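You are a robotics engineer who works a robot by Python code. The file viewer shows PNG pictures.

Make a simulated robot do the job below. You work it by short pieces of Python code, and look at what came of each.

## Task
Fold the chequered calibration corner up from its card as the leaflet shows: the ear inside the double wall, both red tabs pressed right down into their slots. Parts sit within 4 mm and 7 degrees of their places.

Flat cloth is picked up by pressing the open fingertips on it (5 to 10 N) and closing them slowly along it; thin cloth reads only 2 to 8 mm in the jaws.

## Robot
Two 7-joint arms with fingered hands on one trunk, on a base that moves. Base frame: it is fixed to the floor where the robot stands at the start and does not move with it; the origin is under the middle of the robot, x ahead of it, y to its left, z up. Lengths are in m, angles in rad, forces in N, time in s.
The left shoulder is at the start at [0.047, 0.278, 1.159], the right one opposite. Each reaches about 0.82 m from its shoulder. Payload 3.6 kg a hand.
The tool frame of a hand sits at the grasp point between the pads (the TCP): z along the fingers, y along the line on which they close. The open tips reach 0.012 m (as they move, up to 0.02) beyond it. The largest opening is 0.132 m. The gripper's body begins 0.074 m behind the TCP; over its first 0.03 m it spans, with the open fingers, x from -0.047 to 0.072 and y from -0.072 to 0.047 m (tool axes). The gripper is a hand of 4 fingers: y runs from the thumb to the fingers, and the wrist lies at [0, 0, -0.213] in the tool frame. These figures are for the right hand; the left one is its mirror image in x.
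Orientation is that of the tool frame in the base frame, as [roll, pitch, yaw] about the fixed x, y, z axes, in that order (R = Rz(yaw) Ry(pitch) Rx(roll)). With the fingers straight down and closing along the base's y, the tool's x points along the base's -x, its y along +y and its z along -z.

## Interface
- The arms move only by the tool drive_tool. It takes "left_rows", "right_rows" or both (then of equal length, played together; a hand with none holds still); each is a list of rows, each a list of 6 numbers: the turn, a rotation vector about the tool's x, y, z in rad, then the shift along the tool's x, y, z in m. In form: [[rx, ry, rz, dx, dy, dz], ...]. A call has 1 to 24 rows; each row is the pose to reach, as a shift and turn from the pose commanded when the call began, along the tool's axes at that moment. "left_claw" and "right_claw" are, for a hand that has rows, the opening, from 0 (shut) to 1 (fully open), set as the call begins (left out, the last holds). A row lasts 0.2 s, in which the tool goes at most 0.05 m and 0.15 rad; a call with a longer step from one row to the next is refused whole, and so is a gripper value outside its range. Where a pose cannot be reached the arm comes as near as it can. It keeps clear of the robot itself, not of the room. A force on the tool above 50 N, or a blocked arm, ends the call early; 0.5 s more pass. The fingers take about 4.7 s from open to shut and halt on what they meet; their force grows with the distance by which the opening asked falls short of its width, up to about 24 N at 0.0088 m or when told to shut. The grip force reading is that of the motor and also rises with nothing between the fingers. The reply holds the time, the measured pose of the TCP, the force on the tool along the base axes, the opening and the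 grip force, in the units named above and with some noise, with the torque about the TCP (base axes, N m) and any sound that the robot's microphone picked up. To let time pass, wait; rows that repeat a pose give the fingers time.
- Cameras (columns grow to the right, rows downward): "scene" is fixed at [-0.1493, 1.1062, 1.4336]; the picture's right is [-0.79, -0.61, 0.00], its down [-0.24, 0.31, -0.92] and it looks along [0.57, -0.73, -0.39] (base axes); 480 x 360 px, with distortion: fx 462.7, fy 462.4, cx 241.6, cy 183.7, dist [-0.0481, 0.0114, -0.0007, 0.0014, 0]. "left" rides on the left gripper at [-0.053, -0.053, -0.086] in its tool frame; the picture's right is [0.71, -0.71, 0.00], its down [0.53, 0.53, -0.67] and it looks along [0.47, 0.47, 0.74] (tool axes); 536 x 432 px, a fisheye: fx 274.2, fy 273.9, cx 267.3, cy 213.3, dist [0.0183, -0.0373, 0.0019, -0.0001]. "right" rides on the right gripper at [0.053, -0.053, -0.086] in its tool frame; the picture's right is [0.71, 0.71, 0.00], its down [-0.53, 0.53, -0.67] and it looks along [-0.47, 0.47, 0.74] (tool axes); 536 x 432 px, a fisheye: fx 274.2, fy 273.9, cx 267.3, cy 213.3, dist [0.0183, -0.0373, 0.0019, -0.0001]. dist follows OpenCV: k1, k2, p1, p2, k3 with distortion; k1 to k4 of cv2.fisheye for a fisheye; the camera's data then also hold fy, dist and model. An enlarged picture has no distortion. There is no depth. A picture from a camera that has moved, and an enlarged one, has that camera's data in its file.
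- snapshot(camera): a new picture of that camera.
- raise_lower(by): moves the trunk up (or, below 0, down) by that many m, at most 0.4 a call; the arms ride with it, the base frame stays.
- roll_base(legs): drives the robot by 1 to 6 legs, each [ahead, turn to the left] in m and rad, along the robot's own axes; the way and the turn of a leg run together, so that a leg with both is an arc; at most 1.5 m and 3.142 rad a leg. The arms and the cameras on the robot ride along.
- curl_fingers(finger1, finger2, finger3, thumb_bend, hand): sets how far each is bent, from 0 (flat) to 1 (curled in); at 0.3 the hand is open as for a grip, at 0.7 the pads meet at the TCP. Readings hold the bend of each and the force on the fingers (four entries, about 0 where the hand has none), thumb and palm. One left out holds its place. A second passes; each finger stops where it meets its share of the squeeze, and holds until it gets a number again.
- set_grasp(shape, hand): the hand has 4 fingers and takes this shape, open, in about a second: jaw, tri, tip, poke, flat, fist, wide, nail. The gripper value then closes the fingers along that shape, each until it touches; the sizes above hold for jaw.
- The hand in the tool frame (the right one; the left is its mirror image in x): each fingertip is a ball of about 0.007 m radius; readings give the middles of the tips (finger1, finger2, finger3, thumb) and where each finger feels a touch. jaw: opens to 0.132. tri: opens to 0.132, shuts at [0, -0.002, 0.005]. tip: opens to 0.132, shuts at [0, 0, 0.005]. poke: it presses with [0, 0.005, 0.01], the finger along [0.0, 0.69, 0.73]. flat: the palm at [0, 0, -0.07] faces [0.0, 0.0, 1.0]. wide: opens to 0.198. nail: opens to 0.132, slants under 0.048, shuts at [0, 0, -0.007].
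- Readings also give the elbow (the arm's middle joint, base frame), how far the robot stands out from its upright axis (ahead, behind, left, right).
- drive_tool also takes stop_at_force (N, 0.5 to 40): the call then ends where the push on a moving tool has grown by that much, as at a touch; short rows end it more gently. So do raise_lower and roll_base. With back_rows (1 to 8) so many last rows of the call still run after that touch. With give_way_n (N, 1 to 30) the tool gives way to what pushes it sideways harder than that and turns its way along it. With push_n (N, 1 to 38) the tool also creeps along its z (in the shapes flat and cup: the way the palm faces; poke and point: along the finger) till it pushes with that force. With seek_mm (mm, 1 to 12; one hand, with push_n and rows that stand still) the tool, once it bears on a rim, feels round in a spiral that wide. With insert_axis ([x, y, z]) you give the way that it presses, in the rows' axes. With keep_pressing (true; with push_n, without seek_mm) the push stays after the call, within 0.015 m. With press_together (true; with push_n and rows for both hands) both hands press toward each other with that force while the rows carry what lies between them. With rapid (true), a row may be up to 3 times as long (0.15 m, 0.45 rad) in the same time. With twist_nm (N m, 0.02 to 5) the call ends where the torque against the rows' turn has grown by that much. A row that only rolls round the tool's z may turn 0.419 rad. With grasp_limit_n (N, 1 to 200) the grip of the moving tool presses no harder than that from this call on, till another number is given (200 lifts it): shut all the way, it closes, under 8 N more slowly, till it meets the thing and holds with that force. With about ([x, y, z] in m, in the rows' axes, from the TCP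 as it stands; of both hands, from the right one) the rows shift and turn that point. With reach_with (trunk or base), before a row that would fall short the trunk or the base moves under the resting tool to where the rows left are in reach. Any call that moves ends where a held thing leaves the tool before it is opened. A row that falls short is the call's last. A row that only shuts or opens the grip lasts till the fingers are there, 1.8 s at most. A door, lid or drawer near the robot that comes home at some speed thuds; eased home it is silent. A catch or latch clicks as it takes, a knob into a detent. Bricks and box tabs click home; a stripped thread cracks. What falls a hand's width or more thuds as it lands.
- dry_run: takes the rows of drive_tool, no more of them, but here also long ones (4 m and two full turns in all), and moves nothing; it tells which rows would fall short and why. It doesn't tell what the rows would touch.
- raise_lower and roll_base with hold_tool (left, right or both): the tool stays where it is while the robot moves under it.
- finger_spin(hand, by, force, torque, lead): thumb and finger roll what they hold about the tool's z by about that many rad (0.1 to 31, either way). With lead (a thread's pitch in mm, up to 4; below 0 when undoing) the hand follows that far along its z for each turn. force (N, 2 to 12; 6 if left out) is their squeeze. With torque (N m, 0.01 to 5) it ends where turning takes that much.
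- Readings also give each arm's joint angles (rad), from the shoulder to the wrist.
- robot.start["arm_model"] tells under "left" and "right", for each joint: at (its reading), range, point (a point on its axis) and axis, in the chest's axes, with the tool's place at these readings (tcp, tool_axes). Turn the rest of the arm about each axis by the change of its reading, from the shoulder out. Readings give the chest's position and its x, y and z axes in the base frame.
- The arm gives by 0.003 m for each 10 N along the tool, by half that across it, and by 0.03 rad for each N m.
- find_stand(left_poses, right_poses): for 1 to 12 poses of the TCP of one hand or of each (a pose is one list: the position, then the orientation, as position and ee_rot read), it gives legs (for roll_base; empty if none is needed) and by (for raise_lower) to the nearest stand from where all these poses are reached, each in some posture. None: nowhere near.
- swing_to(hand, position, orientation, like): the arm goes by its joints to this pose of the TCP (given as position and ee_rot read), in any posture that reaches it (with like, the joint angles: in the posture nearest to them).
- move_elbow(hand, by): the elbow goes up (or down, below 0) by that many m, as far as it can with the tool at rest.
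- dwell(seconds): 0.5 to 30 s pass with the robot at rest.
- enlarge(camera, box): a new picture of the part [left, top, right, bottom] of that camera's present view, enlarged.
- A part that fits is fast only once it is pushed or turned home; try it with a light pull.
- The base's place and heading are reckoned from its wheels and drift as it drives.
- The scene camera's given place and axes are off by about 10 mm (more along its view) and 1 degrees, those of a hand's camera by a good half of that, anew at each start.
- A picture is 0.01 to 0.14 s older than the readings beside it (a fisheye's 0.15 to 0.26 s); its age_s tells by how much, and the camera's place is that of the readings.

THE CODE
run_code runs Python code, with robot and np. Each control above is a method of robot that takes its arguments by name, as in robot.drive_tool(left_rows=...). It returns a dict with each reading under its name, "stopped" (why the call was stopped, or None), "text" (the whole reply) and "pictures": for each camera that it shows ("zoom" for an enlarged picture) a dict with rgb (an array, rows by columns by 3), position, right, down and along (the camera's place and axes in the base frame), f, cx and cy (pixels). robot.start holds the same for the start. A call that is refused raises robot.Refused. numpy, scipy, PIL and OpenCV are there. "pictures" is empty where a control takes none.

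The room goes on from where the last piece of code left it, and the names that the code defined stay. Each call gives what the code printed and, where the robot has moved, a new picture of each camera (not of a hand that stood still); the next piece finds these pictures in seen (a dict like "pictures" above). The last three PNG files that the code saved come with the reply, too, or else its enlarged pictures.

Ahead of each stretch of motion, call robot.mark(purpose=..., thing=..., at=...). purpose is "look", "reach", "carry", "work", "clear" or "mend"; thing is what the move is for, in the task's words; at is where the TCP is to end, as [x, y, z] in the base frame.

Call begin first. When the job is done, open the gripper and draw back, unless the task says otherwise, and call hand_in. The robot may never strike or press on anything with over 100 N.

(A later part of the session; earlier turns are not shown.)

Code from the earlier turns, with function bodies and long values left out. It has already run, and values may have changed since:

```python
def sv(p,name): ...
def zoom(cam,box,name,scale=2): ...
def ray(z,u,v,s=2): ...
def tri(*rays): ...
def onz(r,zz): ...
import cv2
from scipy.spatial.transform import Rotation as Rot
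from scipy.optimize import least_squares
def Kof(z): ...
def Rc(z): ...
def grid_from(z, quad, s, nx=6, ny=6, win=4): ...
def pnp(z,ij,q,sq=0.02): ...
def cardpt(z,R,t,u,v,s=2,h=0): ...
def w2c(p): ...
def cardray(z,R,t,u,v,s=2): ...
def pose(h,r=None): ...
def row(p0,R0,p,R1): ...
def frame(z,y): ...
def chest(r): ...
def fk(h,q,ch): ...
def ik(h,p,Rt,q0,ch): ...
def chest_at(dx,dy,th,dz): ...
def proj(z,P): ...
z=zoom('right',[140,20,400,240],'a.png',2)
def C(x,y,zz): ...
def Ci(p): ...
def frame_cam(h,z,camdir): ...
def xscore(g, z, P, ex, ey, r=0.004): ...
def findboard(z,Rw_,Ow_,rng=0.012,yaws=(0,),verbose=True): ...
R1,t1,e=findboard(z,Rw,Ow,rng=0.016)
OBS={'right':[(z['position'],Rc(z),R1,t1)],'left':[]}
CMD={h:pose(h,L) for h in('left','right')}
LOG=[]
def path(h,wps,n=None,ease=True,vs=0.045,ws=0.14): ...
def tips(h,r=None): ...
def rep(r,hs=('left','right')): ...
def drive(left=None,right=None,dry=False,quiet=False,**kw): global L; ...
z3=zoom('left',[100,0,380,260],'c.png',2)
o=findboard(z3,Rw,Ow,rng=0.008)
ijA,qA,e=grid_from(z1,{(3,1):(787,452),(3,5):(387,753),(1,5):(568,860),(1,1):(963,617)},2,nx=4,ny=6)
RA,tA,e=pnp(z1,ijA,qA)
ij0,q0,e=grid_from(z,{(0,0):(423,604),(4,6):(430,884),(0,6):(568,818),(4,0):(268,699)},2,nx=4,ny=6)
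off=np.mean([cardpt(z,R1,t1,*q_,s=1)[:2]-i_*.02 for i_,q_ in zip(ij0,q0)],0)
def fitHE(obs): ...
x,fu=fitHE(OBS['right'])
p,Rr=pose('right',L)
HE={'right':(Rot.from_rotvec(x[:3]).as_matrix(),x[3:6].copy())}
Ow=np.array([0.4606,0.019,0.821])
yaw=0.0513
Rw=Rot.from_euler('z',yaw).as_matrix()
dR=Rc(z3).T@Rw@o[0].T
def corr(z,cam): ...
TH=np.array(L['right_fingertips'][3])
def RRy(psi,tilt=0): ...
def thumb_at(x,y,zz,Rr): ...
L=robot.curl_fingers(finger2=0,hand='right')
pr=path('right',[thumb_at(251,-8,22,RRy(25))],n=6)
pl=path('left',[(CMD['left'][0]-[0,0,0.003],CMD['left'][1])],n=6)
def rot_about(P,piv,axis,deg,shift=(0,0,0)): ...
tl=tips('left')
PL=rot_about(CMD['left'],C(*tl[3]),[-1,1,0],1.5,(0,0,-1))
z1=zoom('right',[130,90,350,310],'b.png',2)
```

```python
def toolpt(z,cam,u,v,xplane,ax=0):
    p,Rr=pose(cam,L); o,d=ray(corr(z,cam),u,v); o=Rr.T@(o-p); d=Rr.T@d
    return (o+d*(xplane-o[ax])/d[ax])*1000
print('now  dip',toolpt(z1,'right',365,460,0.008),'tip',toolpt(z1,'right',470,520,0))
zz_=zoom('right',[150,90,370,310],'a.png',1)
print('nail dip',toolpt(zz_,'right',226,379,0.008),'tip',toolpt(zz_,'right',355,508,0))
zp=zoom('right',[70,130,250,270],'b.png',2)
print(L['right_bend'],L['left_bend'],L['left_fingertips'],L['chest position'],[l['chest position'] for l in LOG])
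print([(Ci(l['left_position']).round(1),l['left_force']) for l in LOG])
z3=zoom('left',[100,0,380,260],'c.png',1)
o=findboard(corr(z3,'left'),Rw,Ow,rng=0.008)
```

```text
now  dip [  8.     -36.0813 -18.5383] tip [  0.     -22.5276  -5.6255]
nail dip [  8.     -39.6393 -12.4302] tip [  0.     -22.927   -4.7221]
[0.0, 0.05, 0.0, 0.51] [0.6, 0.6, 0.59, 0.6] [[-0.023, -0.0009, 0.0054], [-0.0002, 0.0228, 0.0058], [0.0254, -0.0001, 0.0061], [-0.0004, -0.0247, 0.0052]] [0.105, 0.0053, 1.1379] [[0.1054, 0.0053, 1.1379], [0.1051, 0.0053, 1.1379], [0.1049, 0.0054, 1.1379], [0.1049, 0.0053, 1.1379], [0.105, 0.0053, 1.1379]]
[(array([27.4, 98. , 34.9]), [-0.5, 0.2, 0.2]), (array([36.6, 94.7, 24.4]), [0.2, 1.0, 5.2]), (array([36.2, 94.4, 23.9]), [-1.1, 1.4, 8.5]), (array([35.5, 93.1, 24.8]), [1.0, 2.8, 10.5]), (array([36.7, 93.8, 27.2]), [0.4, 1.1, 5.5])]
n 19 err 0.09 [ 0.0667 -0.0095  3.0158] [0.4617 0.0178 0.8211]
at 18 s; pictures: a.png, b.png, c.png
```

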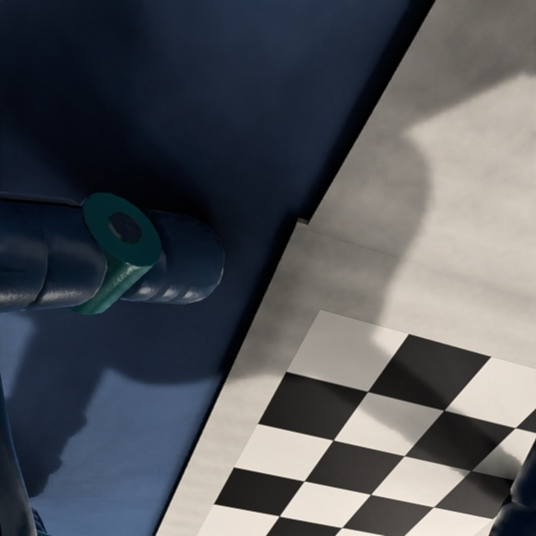

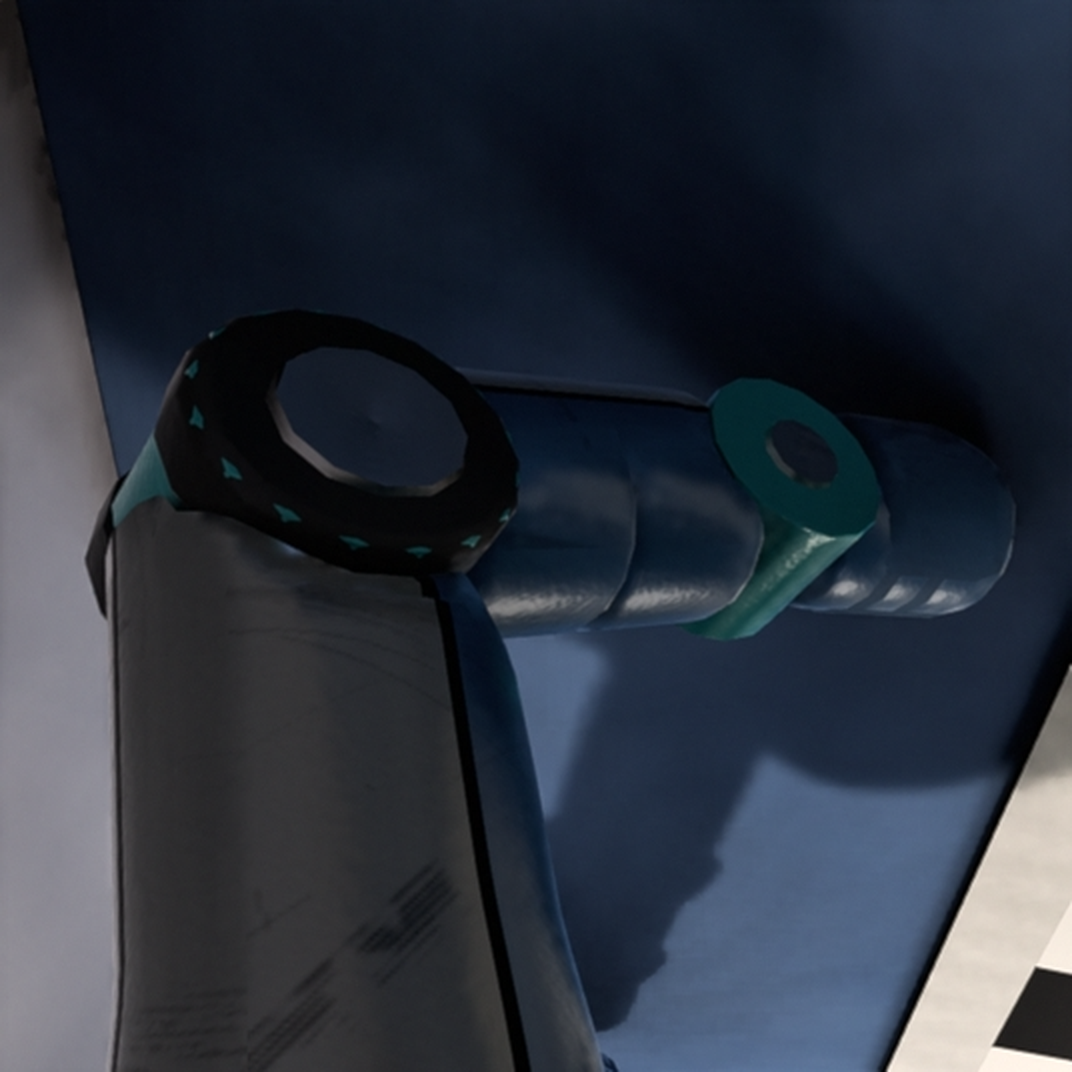

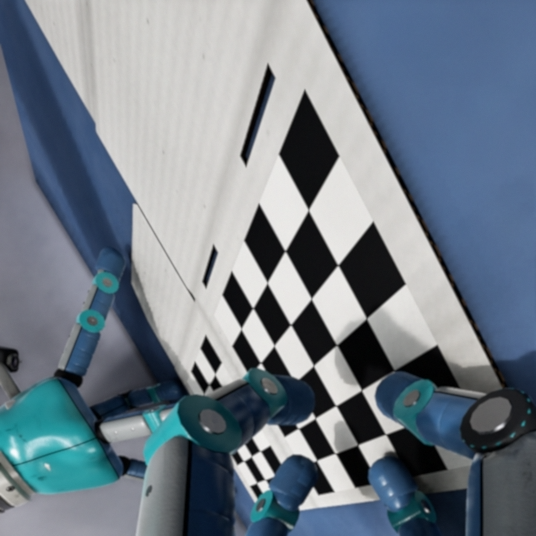

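```python
robot.mark(purpose='work',thing='floor panel of the card (hold it down)',at=list(pose('left',L)[0]))
CMD['left']=pose('left',L)
ax=[float(v) for v in CMD['left'][1].T@np.array([0,0,-1.])]
try:
    drive(left=[CMD['left']]*4,push_n=16,insert_axis=ax,keep_pressing=True)
except robot.Refused as e: print('refused',e)
print(tips('left').round(1))
```

```text
left_mean force : [-2.03, 2.01, 12.46]
left_still pressing with : 16
left_touch : [None, None, [0.0267, -0.0037, 0.0097], [0.0043, -0.0236, 0.0138]]
right_mean force : [0.29, 0.21, 0.6]
right_touch : [None, None, None, [-0.0023, -0.0192, -0.0002]]
left joints allow a turn about the tool's z of : [2.094, -3.665]
left tcp(card) [36.  93.2 23.9] F [-2.2, 1.4, 13.3] M [0.09, 0.12, 0.02] ff [0.0, 0.1, 6.3, 0.1, 7.6, 0.1] w 0.0317
right tcp(card) [230.2   1.5  -0.6] F [-0.3, 0.0, 1.3] M [0.01, -0.04, -0.03] ff [0.1, 0.0, 0.1, 0.1, 0.8, 0.0] w 0.0869
[[ 34.5  70.9  31.6]
 [ 58.4  93.5  31.1]
 [ 41.1 109.3   9.3]
 [ 19.8  87.6   9.8]]
at 19 s; pictures: scene
```

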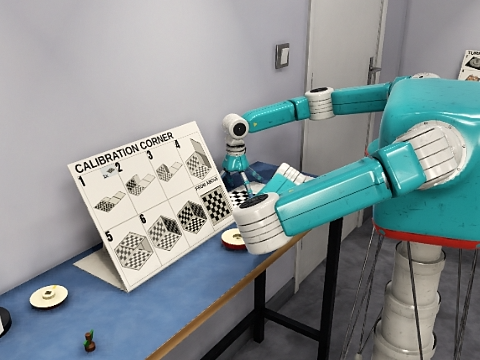

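```python
robot.mark(purpose='work',thing='chequered wall (fold it up)',at=list(thumb_at(239,-7,6,RRy(25))[0]))
CMD['right']=pose('right',L)
def rel(h,*ds):
    p,Rr=CMD[h]; return [(p+Rw@np.array(d)/1000,Rr) for d in ds]
print(tips('right')[3])
drive(right=rel('right',(-2.5,0,0),(-5,0,0),(-7,0,0),(-8.5,0,0),(-9.5,0,0),(-10.5,0,0)))
print(tips('right').round(1))
z1=zoom('right',[170,130,310,270],'b.png',2)
```

```text
[249.2032  -6.9289   6.6867]
left_still pressing with : 16
left_touch : [None, None, [0.0273, -0.004, 0.0087], [0.0039, -0.0232, 0.0135]]
right_touch : [None, None, None, [-0.0019, -0.019, -0.0006]]
right joints allow a turn about the tool's z of : [1.571, -4.363]
left tcp(card) [35.7 93.1 23.9] F [-3.0, 3.0, 17.6] M [0.15, 0.07, 0.05] ff [0.1, 0.1, 9.6, 0.0, 8.0, 0.0] w 0.0302
right tcp(card) [221.6   2.3  -0.9] F [-0.1, 0.1, 1.0] M [0.01, 0.0, -0.03] ff [0.0, 0.1, 0.1, 0.0, 1.0, 0.0] w 0.0868
[[179.4 -87.9  11.9]
 [132.9  42.9   8.7]
 [263.7  93.2  12.1]
 [240.6  -6.1   6.4]]
at 21 s; pictures: scene, right, b.png
```

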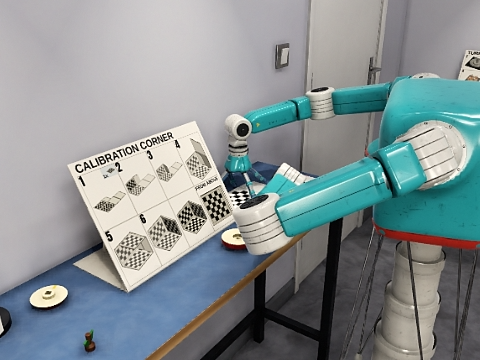

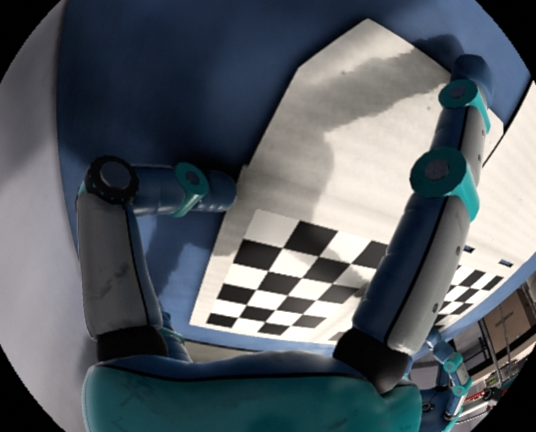

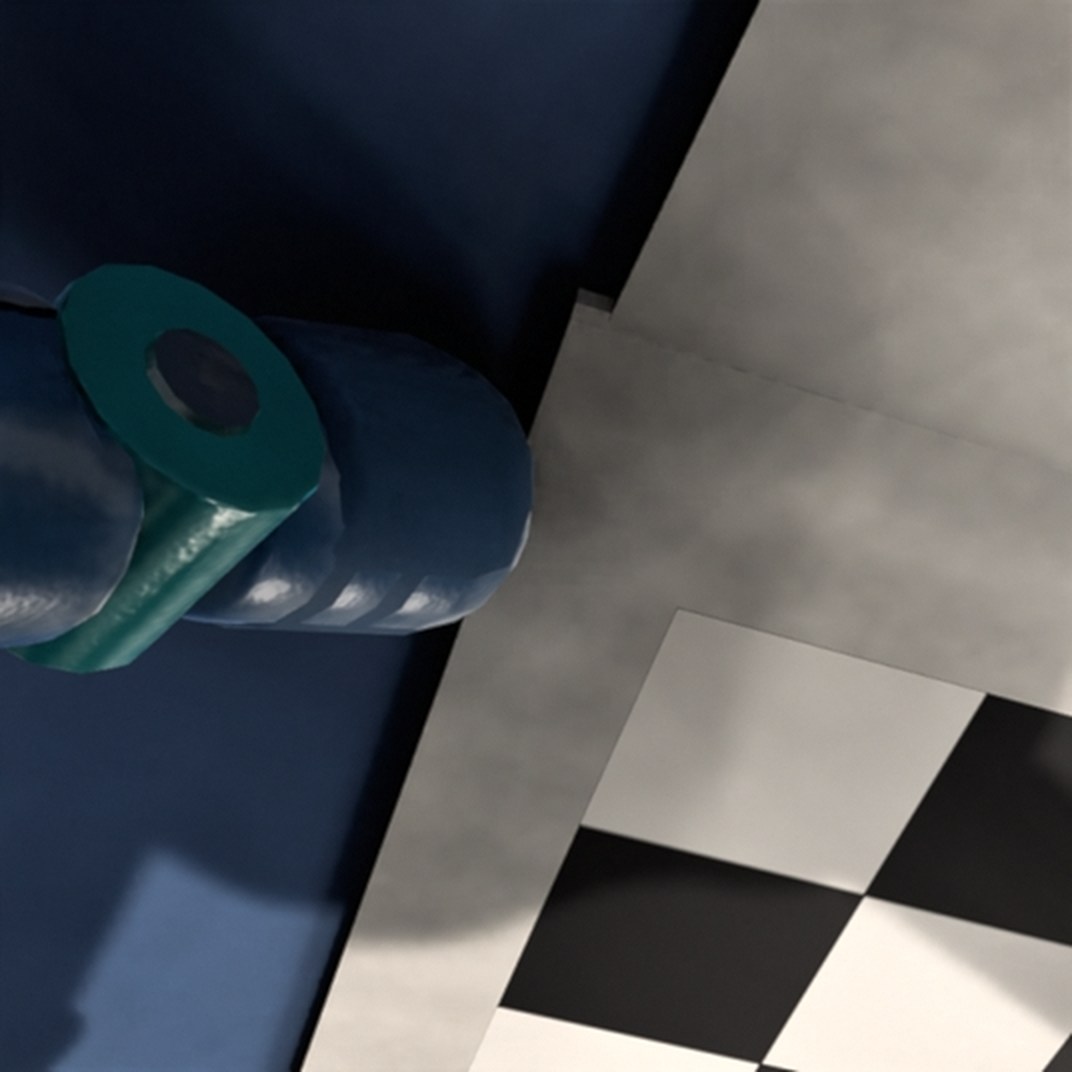

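```python
drive(right=rel('right',(-1.2,0,0),(-2.4,0,0),(-3.5,0,0)))
print(tips('right').round(1),L['right_fingertips'])
z1=zoom('right',[170,130,310,270],'b.png',1)
```

```text
left_still pressing with : 16
left_touch : [None, None, [0.0269, -0.0041, 0.0087], [0.0042, -0.0236, 0.0118]]
right_touch : [None, None, None, [0.0004, -0.0193, -0.0011]]
right joints allow a turn about the tool's z of : [1.571, -4.363]
left tcp(card) [35.9 93.  23.7] F [-2.6, 0.9, 16.9] M [0.16, 0.1, 0.07] ff [0.0, 0.0, 9.8, 0.0, 7.0, 0.0] w 0.032
right tcp(card) [217.9   1.2  -0.7] F [3.1, 1.2, 2.6] M [-0.03, -0.06, 0.07] ff [0.0, 0.0, 0.0, 0.0, 3.3, 0.0] w 0.087
[[175.5 -88.9  12.5]
 [129.3  42.    8.8]
 [260.2  92.1  11.9]
 [237.5  -8.4   6.2]] [[0.0997, 0.0005, -0.0125], [0.0004, 0.0975, -0.0098], [-0.1001, -0.0001, -0.0133], [0.0005, -0.0218, -0.0068]]
at 22 s; pictures: scene, right, b.png
```

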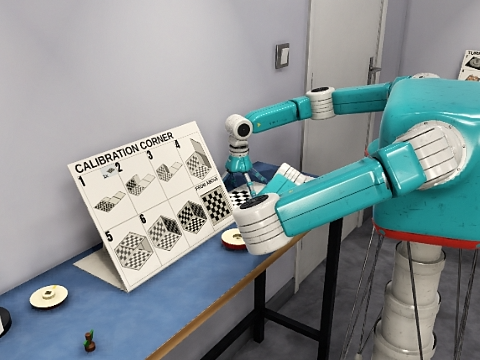

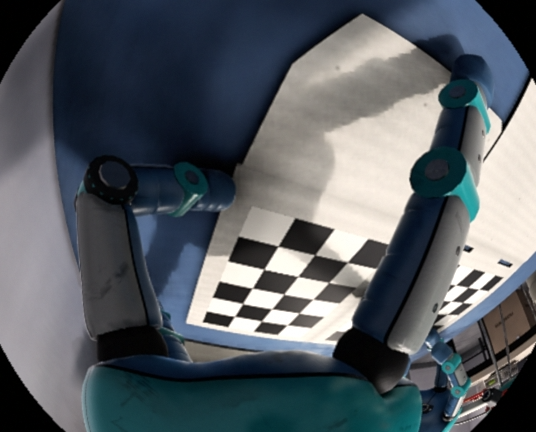

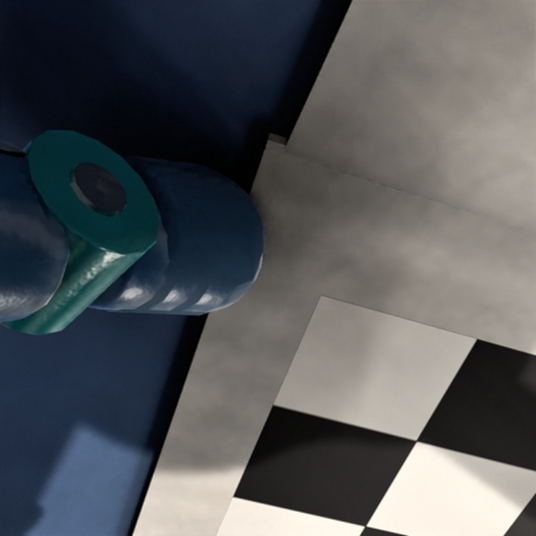

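```python
drive(right=rel('right',(-1,0,-0.5),(-2,0,-0.5),(-2.3,0,1),(-2.5,0,2.5),(-2.7,0,4),(-2.9,0,5.5),(-3.1,0,7)))
print(tips('right').round(1),L['right_fingertips'])
z1=zoom('right',[170,130,310,270],'b.png',1)
z2=zoom('left',[90,80,220,210],'c.png',1)
```

```text
left_still pressing with : 16
left_touch : [None, None, [0.0262, -0.0039, 0.009], [0.004, -0.0231, 0.0122]]
right_touch : [None, None, None, [0.0029, -0.0221, 0.0008]]
right joints allow a turn about the tool's z of : [1.396, -4.538]
left tcp(card) [36.1 92.7 23.6] F [-2.6, 0.1, 15.6] M [0.1, 0.11, 0.03] ff [0.0, 0.0, 8.2, 0.0, 7.3, 0.1] w 0.0337
right tcp(card) [215.3   0.2   5.2] F [2.1, 0.0, -0.6] M [0.0, -0.02, 0.06] ff [0.0, 0.0, 0.1, 0.0, 2.7, 0.0] w 0.0876
[[173.  -90.   18.3]
 [126.7  40.8  14.9]
 [257.5  91.   17.9]
 [237.4 -10.2  10. ]] [[0.0997, 0.0005, -0.0125], [0.0004, 0.0975, -0.0098], [-0.1001, -0.0001, -0.0133], [0.0001, -0.0244, -0.0048]]
at 24 s; pictures: scene, right, b.png, c.png
```

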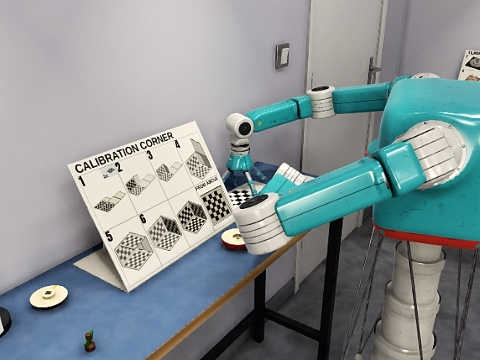

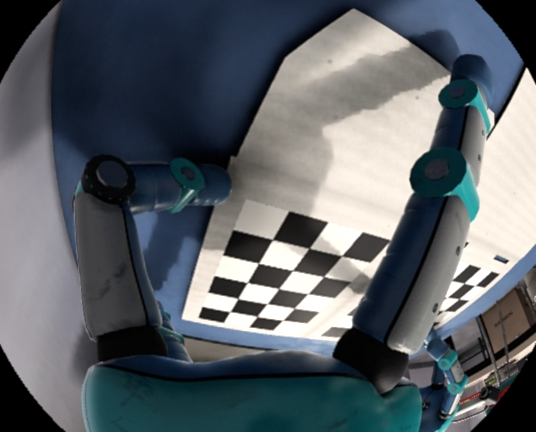

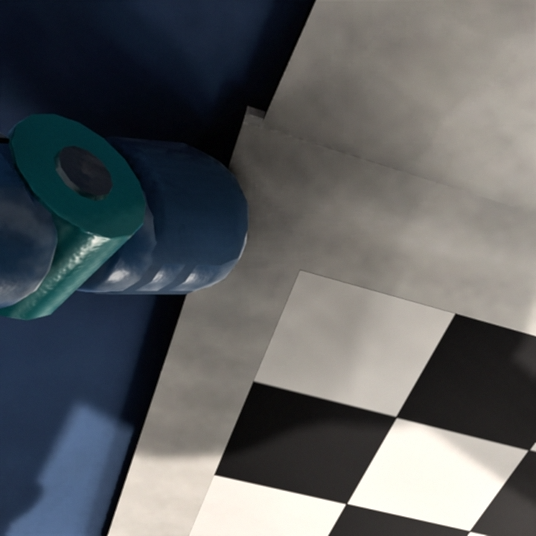

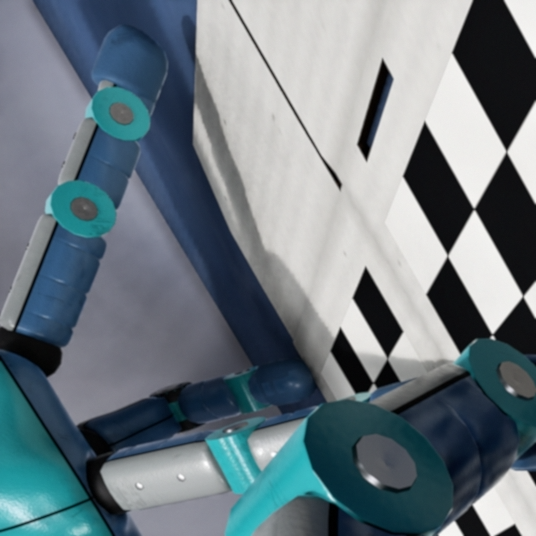

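```python
HX=131.5
IJA=np.float32([[i,j] for i in range(1,4) for j in range(1,6)])
def wallA(z,angs,verbose=True,rng=0.006):
    g8=cv2.cvtColor(z['rgb'],cv2.COLOR_RGB2GRAY); g=g8.astype(float); sg=np.where((IJA.sum(1)%2)==0,1,-1); best=None
    for a in np.radians(angs):
        ex=Rw@np.array([np.cos(a),0,np.sin(a)]); ey=Rw[:,1]
        for dx in np.arange(-rng,rng+1e-6,0.0015):
          for dy in np.arange(-rng,rng+1e-6,0.0015):
            P=C(HX,0,0)+np.outer(IJA[:,0]*.02+0.0115+dx,ex)+np.outer(IJA[:,1]*.02+dy,ey); s=0
            for rr in (0.0015,0.004):
                v=xscore(g,z,P,ex,ey,rr); s+=(sg*(v[2]+v[3]-v[0]-v[1])).sum()
            if best is None or s>best[0]: best=(s,P,ex,ey,a)
    s,P,ex,ey,a=best
    v=xscore(g,z,P,ex,ey,0.004)
    good=np.where(sg>0,np.minimum(v[2],v[3])-np.maximum(v[0],v[1]),np.minimum(v[0],v[1])-np.maximum(v[2],v[3]))>25
    p=proj(z,P).astype(np.float32); H,W=g.shape
    good&=(p[:,0]>7)&(p[:,0]<W-8)&(p[:,1]>7)&(p[:,1]<H-8)
    if good.sum()<4: print('few',good.sum(),np.degrees(a)); return
    q=cv2.cornerSubPix(g8,p[good].reshape(-1,1,2).copy(),(5,5),(-1,-1),(3,50,0.001)).reshape(-1,2); ij=IJA[good]
    while True:
        R1,t1,e=pnp(z,ij,q)
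        c=(R1@np.c_[ij*.02,np.zeros(len(ij))].T).T+t1; er=np.linalg.norm(np.c_[z['cx']+z['f']*c[:,0]/c[:,2],z['cy']+z['f']*c[:,1]/c[:,2]]-q,axis=1)
        if er.max()<0.5 or len(q)<=5: break
        k=np.arange(len(q))!=er.argmax(); q=q[k];ij=ij[k]
    M=Rw.T@Rc(z)@R1; O=Ci(z['position']+Rc(z)@t1)
    print('wallA n',len(q),'err %.2f'%e,'coarse %.0f'%np.degrees(a),'angle %.1f'%np.degrees(np.arctan2(M[2,0],M[0,0])),'ydir',M[:,1],'hinge',(O-11.5*M[:,0]).round(1),'edge',(O+91.7*M[:,0]).round(1))
def zq(cam,box):
    z=robot.enlarge(camera=cam,box=box)['pictures']['zoom']
    return corr(z,cam) if cam in HE else z
wallA(zq('right',[180,160,400,360]),np.arange(0,8,2))
o=findboard(zq('left',[100,0,380,260]),Rw,Ow,rng=0.006)
zoom('scene',[195,140,275,200],'b.png',1);
```

```text
wallA n 15 err 0.07 coarse 0 angle 0.6 ydir [0.0077 1.     0.0021] hinge [128.6  -1.1   0.4] edge [231.8  -1.9   1.5]
n 17 err 0.10 [-0.0626  0.1358  2.5015] [0.4596 0.0184 0.8206]
at 24 s; pictures: b.png
```

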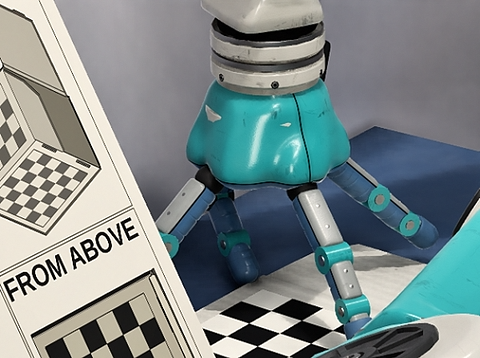

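```python
drive(right=rel('right',(-0.8,0.3,3),(-1.5,0.6,6),(-2.1,0.8,9),(-2.8,1,12)))
print(tips('right').round(1),L['right_fingertips'])
wallA(zq('right',[180,160,400,360]),np.arange(0,14,2))
z1=zoom('right',[170,130,310,270],'b.png',1)
z2=zoom('left',[90,80,220,210],'c.png',1)
```

```text
left_still pressing with : 16
left_touch : [None, None, [0.0279, -0.0041, 0.0094], [0.0036, -0.0244, 0.0143]]
right_touch : [None, None, None, [0.0042, -0.0237, 0.0022]]
right joints allow a turn about the tool's z of : [1.396, -4.538]
left tcp(card) [35.2 92.4 24.2] F [-3.1, 0.9, 15.1] M [0.09, 0.15, -0.03] ff [0.1, 0.0, 8.9, 0.0, 7.6, 0.0] w 0.0321
right tcp(card) [212.5   0.7  16.8] F [3.4, 0.7, 0.1] M [0.02, -0.01, 0.04] ff [0.0, 0.0, 0.0, 0.0, 3.2, 0.0] w 0.088
[[170.2 -89.5  29.8]
 [123.9  41.3  26.6]
 [254.7  91.6  29.6]
 [234.7  -9.9  21.8]] [[0.0997, 0.0005, -0.0125], [0.0004, 0.0975, -0.0098], [-0.1001, -0.0001, -0.0133], [0.0003, -0.0246, -0.005]]
wallA n 15 err 0.05 coarse 6 angle 7.6 ydir [ 0.0108  0.9999 -0.0002] hinge [128.7  -2.8  -1.4] edge [231.   -3.9  12.2]
at 25 s; pictures: scene, right, b.png, c.png
```

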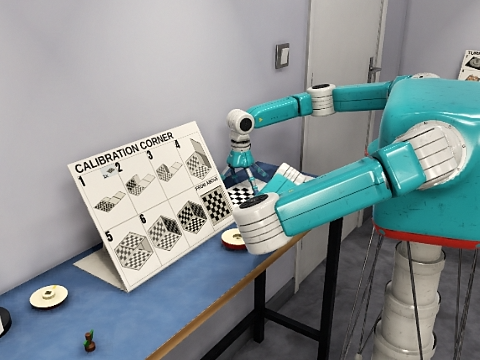

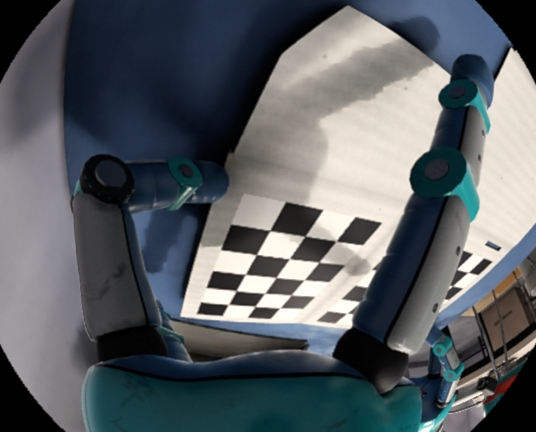

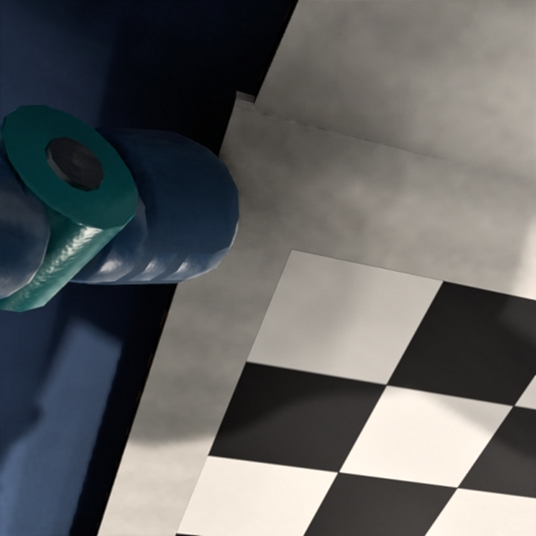

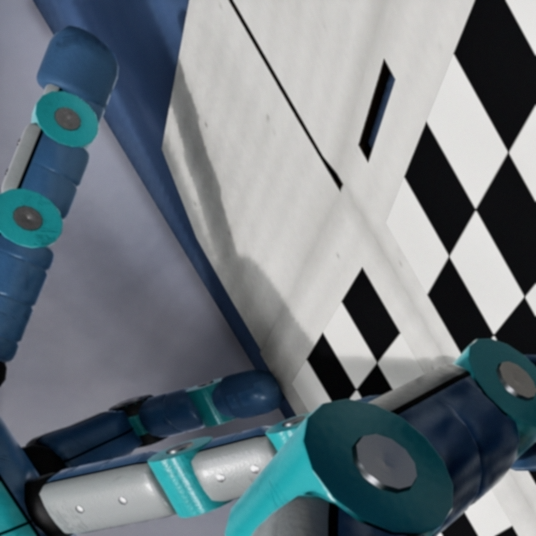

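```python
CMD['right']=(pose('right',L)[0],CMD['right'][1])
R25=CMD['right'][1]
def arcA(deg):
    a=np.radians(deg); pre=np.interp(deg,[7.6,45],[0,1.3])
    d=-4.0*max(0,np.cos(a+np.radians(35)))/np.cos(np.radians(42.6))
    return thumb_at(129.6+(103-pre)*np.cos(a)+3+d*.82,-8,1.9+(103-pre)*np.sin(a)+6.3-d*.57,R25)
print(Ci(arcA(7.6)[0]))
robot.mark(purpose='work',thing='chequered wall (fold it up)',at=list(arcA(55)[0]))
drive(right=[arcA(a) for a in (10,14,19,24,29,34,39,44,49,53,55)])
print(tips('right').round(1),L['right_fingertips'])
wallA(zq('right',[180,160,400,360]),np.arange(40,62,2))
z2=zoom('left',[20,60,260,300],'c.png',1)
```

```text
[212.3916   0.4278  16.8157]
left_still pressing with : 16
left_touch : [None, None, [0.0281, -0.0044, 0.0086], [0.0038, -0.0235, 0.0126]]
right joints allow a turn about the tool's z of : [1.222, -4.712]
left tcp(card) [35.3 92.2 24.6] F [-2.3, 0.0, 15.9] M [0.16, 0.09, 0.04] ff [0.0, 0.0, 11.5, 0.0, 4.9, 0.1] w 0.0326
right tcp(card) [171.1   2.3  84.4] F [-0.3, -0.1, 1.1] M [0.0, 0.01, 0.03] ff [0.0, 0.0, 0.0, 0.0, 0.0, 0.2] w 0.0873
[[128.8 -87.9  97.2]
 [ 82.5  42.9  94.2]
 [213.3  93.2  97.4]
 [189.8  -6.3  91.1]] [[0.0997, 0.0005, -0.0125], [0.0004, 0.0975, -0.0098], [-0.1001, -0.0001, -0.0133], [0.0, -0.0205, -0.0067]]
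few 1 56.0
at 28 s; pictures: scene, right, c.png
```

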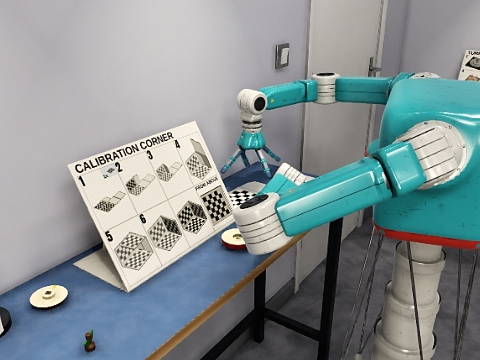

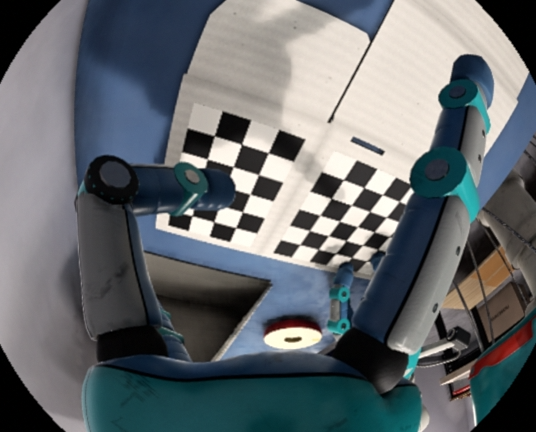

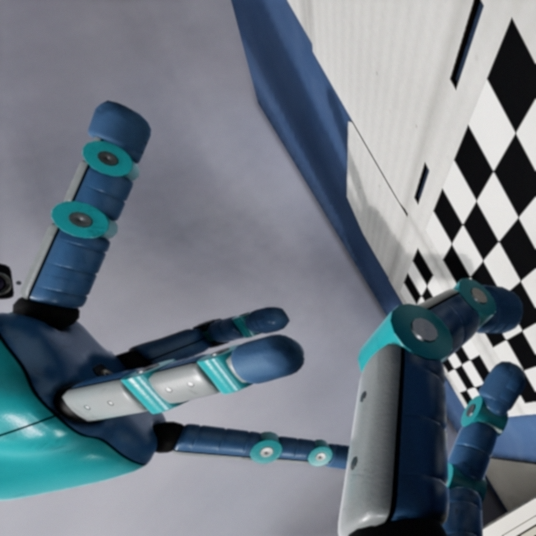

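```python
zc=zq('right',[140,70,420,290])
wallA(zc,np.arange(0,20,2))
o=findboard(zc,Rw,Ow,rng=0.008); print(Ci(zc['position']+Rc(zc)@o[1]))
o=findboard(zq('left',[100,0,380,260]),Rw,Ow,rng=0.006)
zoom('right',[140,0,420,290],'b.png',2);
```

```text
wallA n 11 err 0.04 coarse 0 angle 0.0 ydir [0.0111 0.9999 0.0002] hinge [127.2  -2.4  -0.7] edge [230.4  -3.5  -0.6]
n 21 err 0.06 [-0.0538  0.0354  2.3394] [0.4564 0.018  0.8207]
[-4.2347 -0.7805 -0.3454]
n 20 err 0.11 [0.0329 0.0261 2.4592] [0.4602 0.0185 0.8201]
at 28 s; pictures: b.png
```

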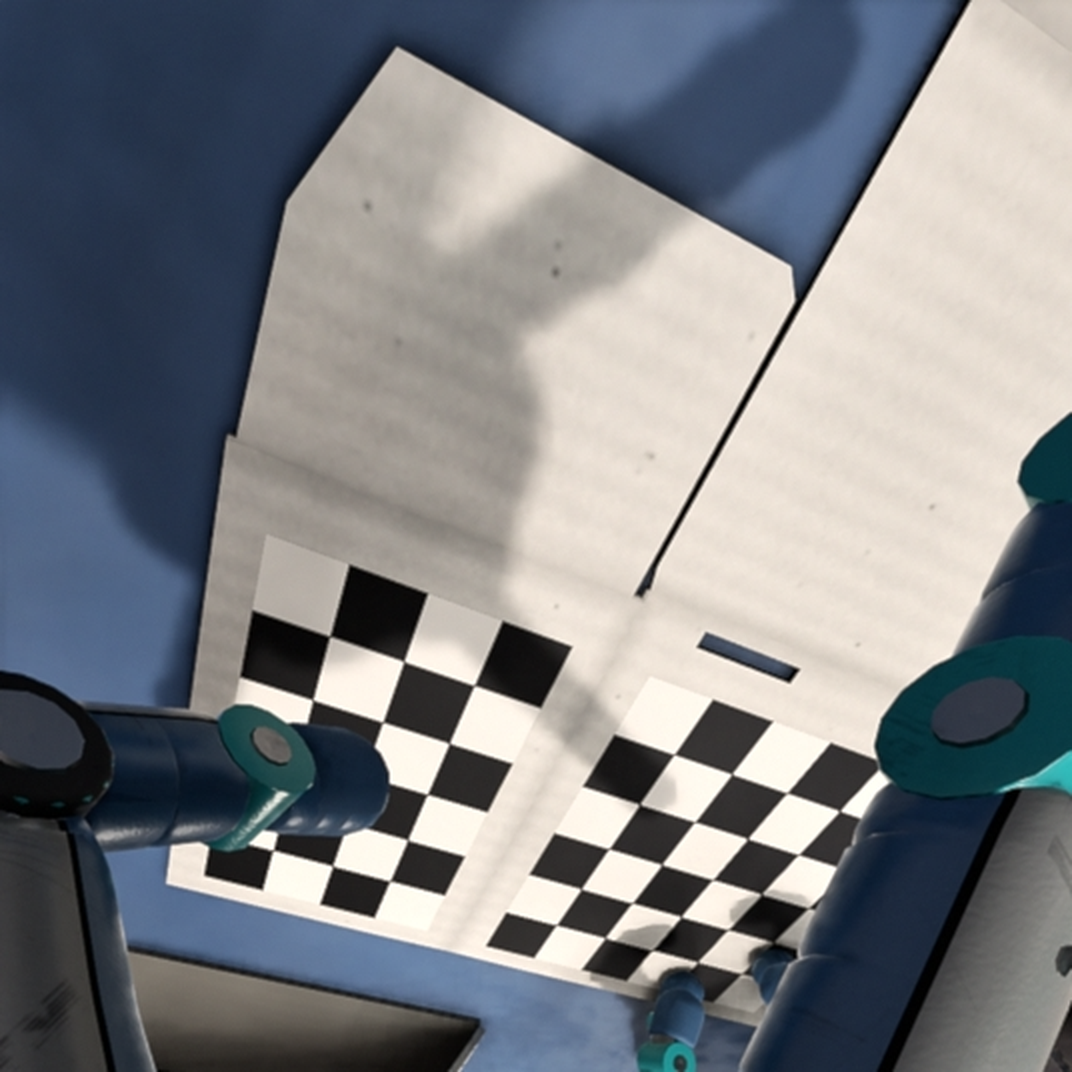

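```python
CMD['right']=(pose('right',L)[0],CMD['right'][1])
R45=RRy(45)
robot.mark(purpose='mend',thing='far edge of the chequered wall',at=list(thumb_at(235,50,6,R45)[0]))
drive(right=path('right',[thumb_at(238,44,28,RRy(43)),thumb_at(244,50,11,R45)],n=9)+[thumb_at(243.5,50,8,R45),thumb_at(243,50,6.3,R45),thumb_at(242,50,5.3,R45)],grasp_limit_n=8)
print(tips('right').round(1),L['right_fingertips'])
wallA(zq('right',[180,120,400,340]),np.arange(0,3,2))
z1=zoom('right',[170,130,310,270],'b.png',1)
```

```text
left_still pressing with : 16
left_touch : [None, None, [0.0283, -0.0039, 0.009], [0.0044, -0.0251, 0.0125]]
right_touch : [None, None, None, [0.0003, -0.0199, 0.0017]]
right joints allow a turn about the tool's z of : [1.222, -4.712]
left tcp(card) [35.7 91.7 25. ] F [-3.2, -0.4, 17.2] M [0.2, 0.04, 0.01] ff [0.0, 0.0, 12.4, 0.0, 4.4, 0.1] w 0.0337
right tcp(card) [227.4  64.3   0.2] F [-0.3, -0.1, 1.1] M [0.0, -0.03, 0.03] ff [0.0, 0.0, 0.1, 0.0, 1.1, 0.0] w 0.0902
[[155.4  -7.3  15.7]
 [158.7 133.4  10.3]
 [299.9 135.4  16.5]
 [241.8  49.7   6.8]] [[0.1015, -0.0004, -0.0158], [0.0004, 0.0975, -0.0098], [-0.1016, -0.0002, -0.016], [0.0, -0.0205, -0.0067]]
wallA n 11 err 0.06 coarse 0 angle -0.0 ydir [0.0109 0.9999 0.0007] hinge [131.   -1.9  -0.5] edge [234.2  -3.   -0.5]
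at 30 s; pictures: scene, right, b.png
```

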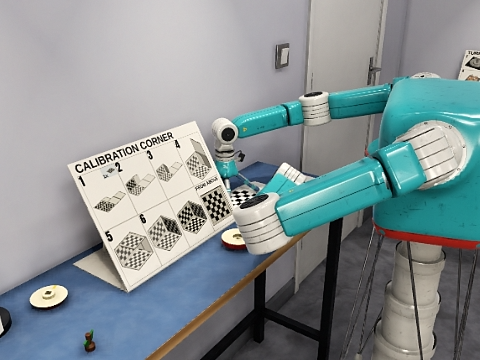

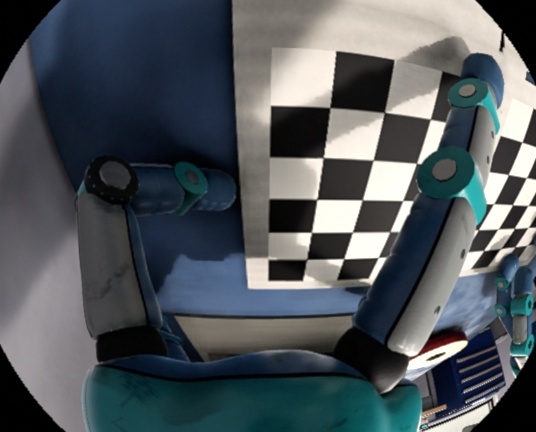

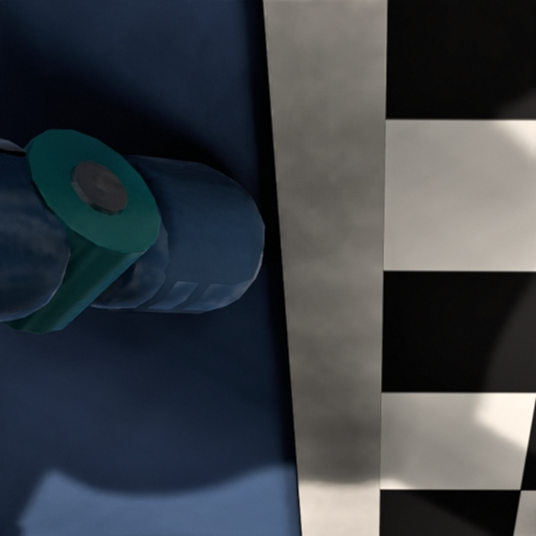

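```python
robot.mark(purpose='work',thing='chequered wall (fold it up)',at=list(thumb_at(232,50,25,R45)[0]))
drive(right=rel('right',(-2,0,-0.3),(-4,0,-0.6),(-5.5,0,-0.9),(-6.8,0,-1)))
print(tips('right').round(1),L['right_fingertips'])
z1=zoom('right',[170,130,310,270],'b.png',1)
```

```text
left_still pressing with : 16
left_touch : [None, None, [0.0294, -0.0041, 0.0086], [0.0041, -0.0247, 0.0131]]
right_touch : [None, None, None, [0.0032, -0.0202, 0.0004]]
right joints allow a turn about the tool's z of : [1.222, -4.712]
left tcp(card) [35.5 91.5 25.3] F [-3.6, -0.8, 17.7] M [0.19, 0.07, -0.01] ff [0.1, 0.0, 12.7, 0.0, 4.7, 0.0] w 0.0315
right tcp(card) [222.1  64.8   0.4] F [4.7, 1.3, 4.2] M [-0.06, -0.02, 0.1] ff [0.1, 0.1, 0.0, 0.0, 7.4, 0.0] w 0.0902
[[150.3  -7.1  15.4]
 [153.  133.6  10.2]
 [294.2 136.2  17.2]
 [237.2  49.1   8.1]] [[0.1015, -0.0004, -0.0158], [0.0004, 0.0975, -0.0098], [-0.1016, -0.0002, -0.016], [0.0003, -0.0217, -0.0077]]
at 32 s; pictures: scene, right, b.png
```

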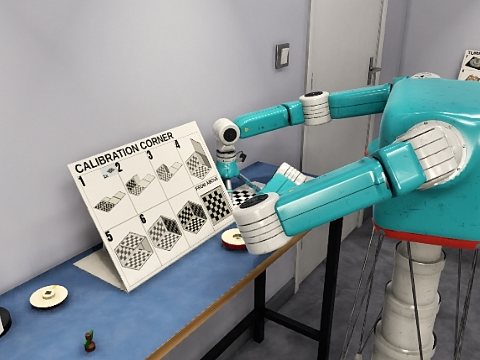

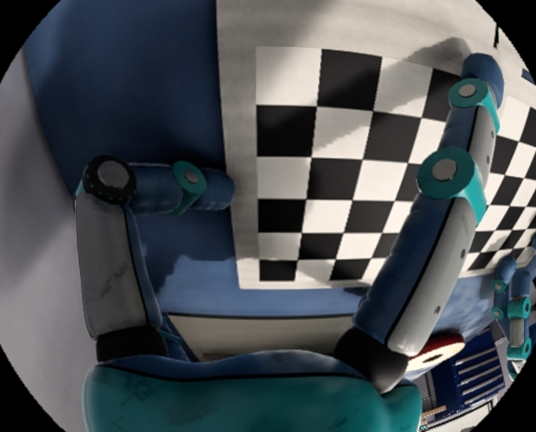

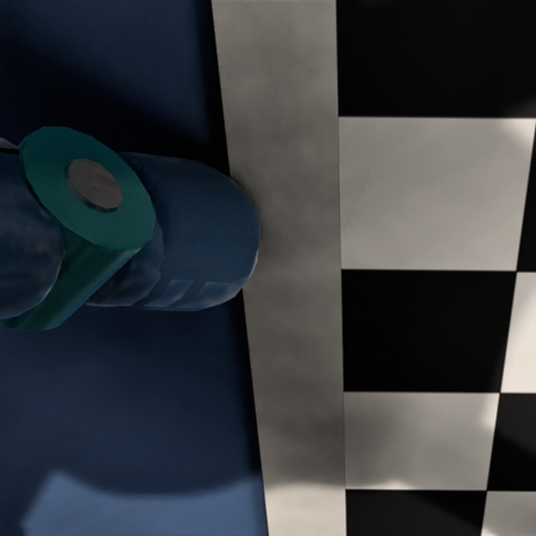

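```python
piv=C(234.5,49,0); P0=CMD['right']
st=[(-0.8,1.5,0),(-1.6,4,0.4),(-2.0,7.5,1),(-2.4,11,1.8),(-2.9,14.5,2.6),(-3.4,18,3.4),(-3.9,21,4)]
drive(right=[rot_about(P0,piv,[-1,0,0],a,(dx,0,dz)) for dx,dz,a in st])
print(tips('right').round(1),L['right_fingertips'])
wallA(zq('right',[180,120,400,340]),np.arange(0,15,2))
z1=zoom('right',[170,130,310,270],'b.png',1)
```

```text
left_still pressing with : 16
left_touch : [None, None, [0.0282, -0.0046, 0.0092], [0.0042, -0.0243, 0.0119]]
right_touch : [None, None, None, [0.0041, -0.0222, 0.0017]]
right joints allow a turn about the tool's z of : [1.222, -4.712]
left tcp(card) [35.5 91.3 24.9] F [-3.0, -2.3, 15.4] M [0.17, 0.03, 0.0] ff [0.0, 0.1, 12.0, 0.0, 2.8, 0.1] w 0.0341
right tcp(card) [218.4  62.1  16.3] F [4.3, 0.9, -0.1] M [-0.01, -0.01, 0.11] ff [0.1, 0.1, 0.1, 0.0, 4.2, 0.0] w 0.0907
[[146.8  -8.7  37. ]
 [149.2 131.3  21.4]
 [290.4 134.6  27.4]
 [235.1  45.4  22.7]] [[0.1015, -0.0004, -0.0158], [0.0004, 0.0975, -0.0098], [-0.1016, -0.0002, -0.016], [0.0002, -0.0239, -0.0052]]
wallA n 12 err 0.07 coarse 6 angle 8.4 ydir [ 0.0197  0.9998 -0.0088] hinge [129.3  -3.7  -0.6] edge [231.4  -5.5  14.5]
at 33 s; pictures: scene, right, b.png
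```

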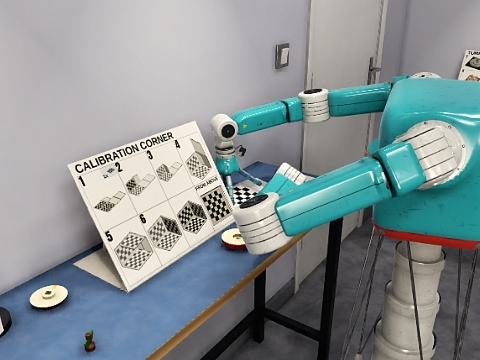

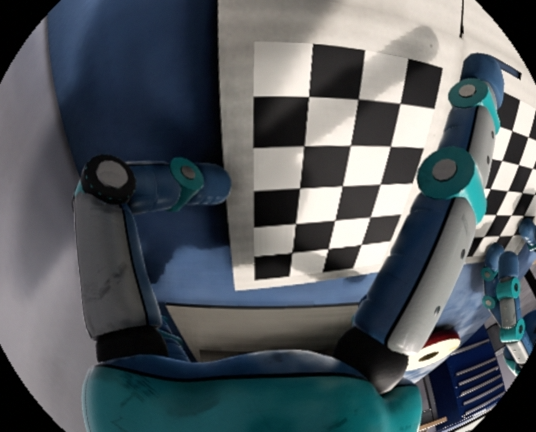

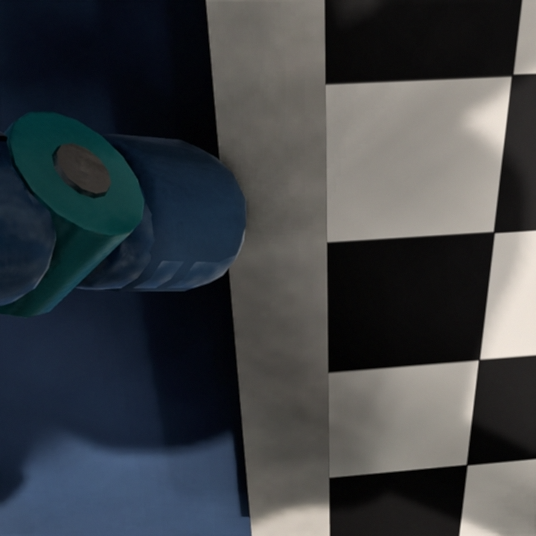

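```python
L=robot.curl_fingers(finger3=0.58,hand='right'); rep(L,('right',)); print(L['right_bend'],tips('right').round(1))
wallA(zq('right',[180,120,400,340]),np.arange(0,15,2))
```

```text
left_mean force : [-3.28, -1.99, 15.3]
left_still pressing with : 16
left_touch : [None, None, [0.0282, -0.0044, 0.0087], [0.004, -0.0242, 0.013]]
right_mean force : [4.19, 0.37, -0.33]
right_touch : [None, None, None, [0.004, -0.0233, 0.0021]]
right tcp(card) [218.4  62.1  16.3] F [4.5, 0.3, -0.2] M [0.02, 0.01, 0.14] ff [0.1, 0.1, 0.1, 0.0, 4.4, 0.0] w 0.0907
[0.0, 0.05, 0.15, 0.5] [[146.9  -8.7  37.1]
 [149.1 131.3  21.2]
 [280.2 124.7  14. ]
 [235.1  45.5  22.7]]
wallA n 10 err 0.07 coarse 6 angle 8.5 ydir [ 0.0218  0.9998 -0.0001] hinge [129.3  -3.4  -1.3] edge [231.3  -5.6  14. ]
at 35 s; pictures: scene, 094_zoom.png
```

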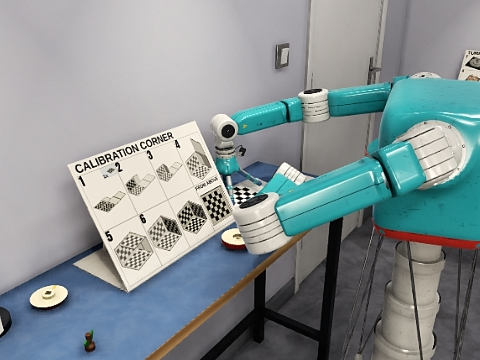

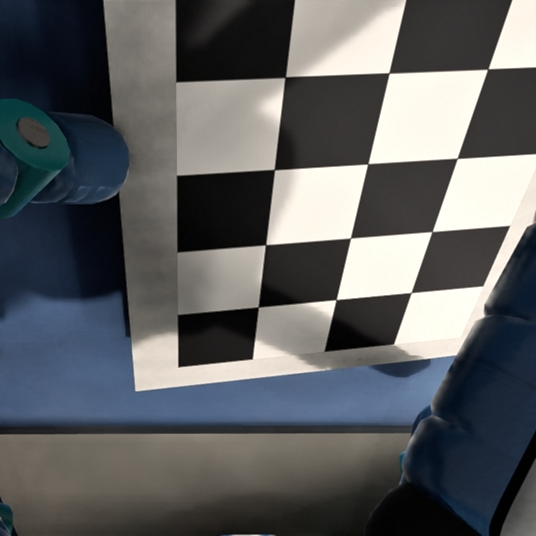

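```python
L=robot.dwell(seconds=2.2); rep(L,('right',)); print(L['right_bend'],tips('right').round(1),L['right_fingertips'])
wallA(zq('right',[180,120,400,340]),np.arange(0,15,2))
```

```text
left_mean force : [-2.99, -1.9, 15.51]
left_still pressing with : 16
left_touch : [None, None, [0.0284, -0.004, 0.0091], [0.0041, -0.0251, 0.0123]]
right_mean force : [4.1, 0.52, -0.08]
right_touch : [None, None, [-0.064, 0.003, 0.0149], [0.0038, -0.0234, 0.0017]]
right tcp(card) [219.1  63.   17.5] F [2.2, 0.2, 0.4] M [0.06, -0.02, 0.06] ff [0.0, 0.0, 0.8, 0.0, 3.6, 0.0] w 0.0907
[0.0, 0.05, 0.37, 0.5] [[147.5  -7.7  38.1]
 [150.  132.3  22.6]
 [261.6 104.9   5.6]
 [235.9  46.4  23.9]] [[0.1015, -0.0004, -0.0158], [0.0004, 0.0975, -0.0098], [-0.0601, 0.0001, 0.0091], [0.0002, -0.0239, -0.0052]]
wallA n 12 err 0.07 coarse 6 angle 8.6 ydir [0.0217 0.9998 0.0002] hinge [129.3  -4.2  -1. ] edge [231.3  -6.5  14.4]
at 37 s; pictures: scene, 097_zoom.png
```

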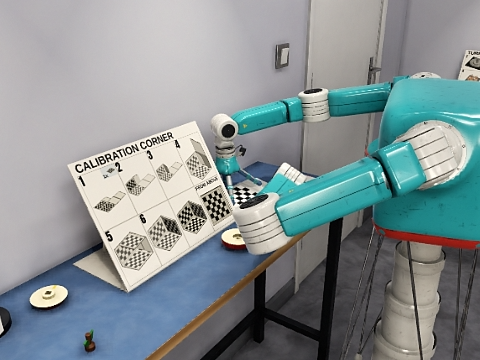

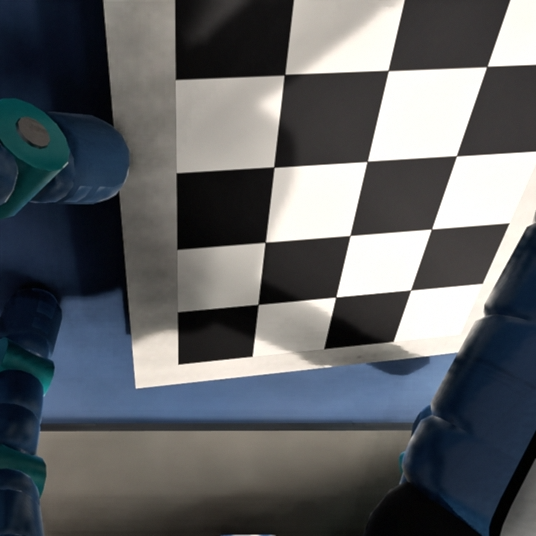

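```python
drive(right=rel('right',*[(-1.1*u,0,4*u) for u in (0.3,0.55,0.7,0.8,0.85,0.9,0.94,0.97,1.0)]))
print(L['right_bend'],tips('right').round(1),L['right_fingertips'])
wallA(zq('right',[180,120,400,340]),np.arange(0,15,2))
```

```text
left_still pressing with : 16
left_touch : [None, None, [0.028, -0.0037, 0.0085], [0.0042, -0.0234, 0.0119]]
right_touch : [None, None, None, [0.0034, -0.0232, 0.0024]]
right joints allow a turn about the tool's z of : [1.222, -4.712]
left tcp(card) [35.5 91.6 24.7] F [-3.9, -1.1, 14.3] M [0.18, 0.08, 0.02] ff [0.0, 0.0, 12.4, 0.0, 2.5, 0.0] w 0.0332
right tcp(card) [218.   62.   20.3] F [5.4, -0.1, -0.3] M [-0.01, 0.0, 0.09] ff [0.0, 0.0, 0.1, 0.1, 5.1, 0.1] w 0.0908
[0.0, 0.05, 0.4, 0.51] [[146.5  -8.7  41.3]
 [148.7 131.2  25.2]
 [257.3 100.8   8.6]
 [235.6  44.6  25.9]] [[0.1015, -0.0004, -0.0158], [0.0004, 0.0975, -0.0098], [-0.0558, 0.0001, 0.0089], [0.0001, -0.025, -0.0043]]
wallA n 5 err 0.20 coarse 8 angle 8.7 ydir [ 0.0022  1.     -0.0017] hinge [130.1  -5.9  -0.8] edge [232.1  -6.1  14.9]
at 39 s; pictures: scene, right, 100_zoom.png
```

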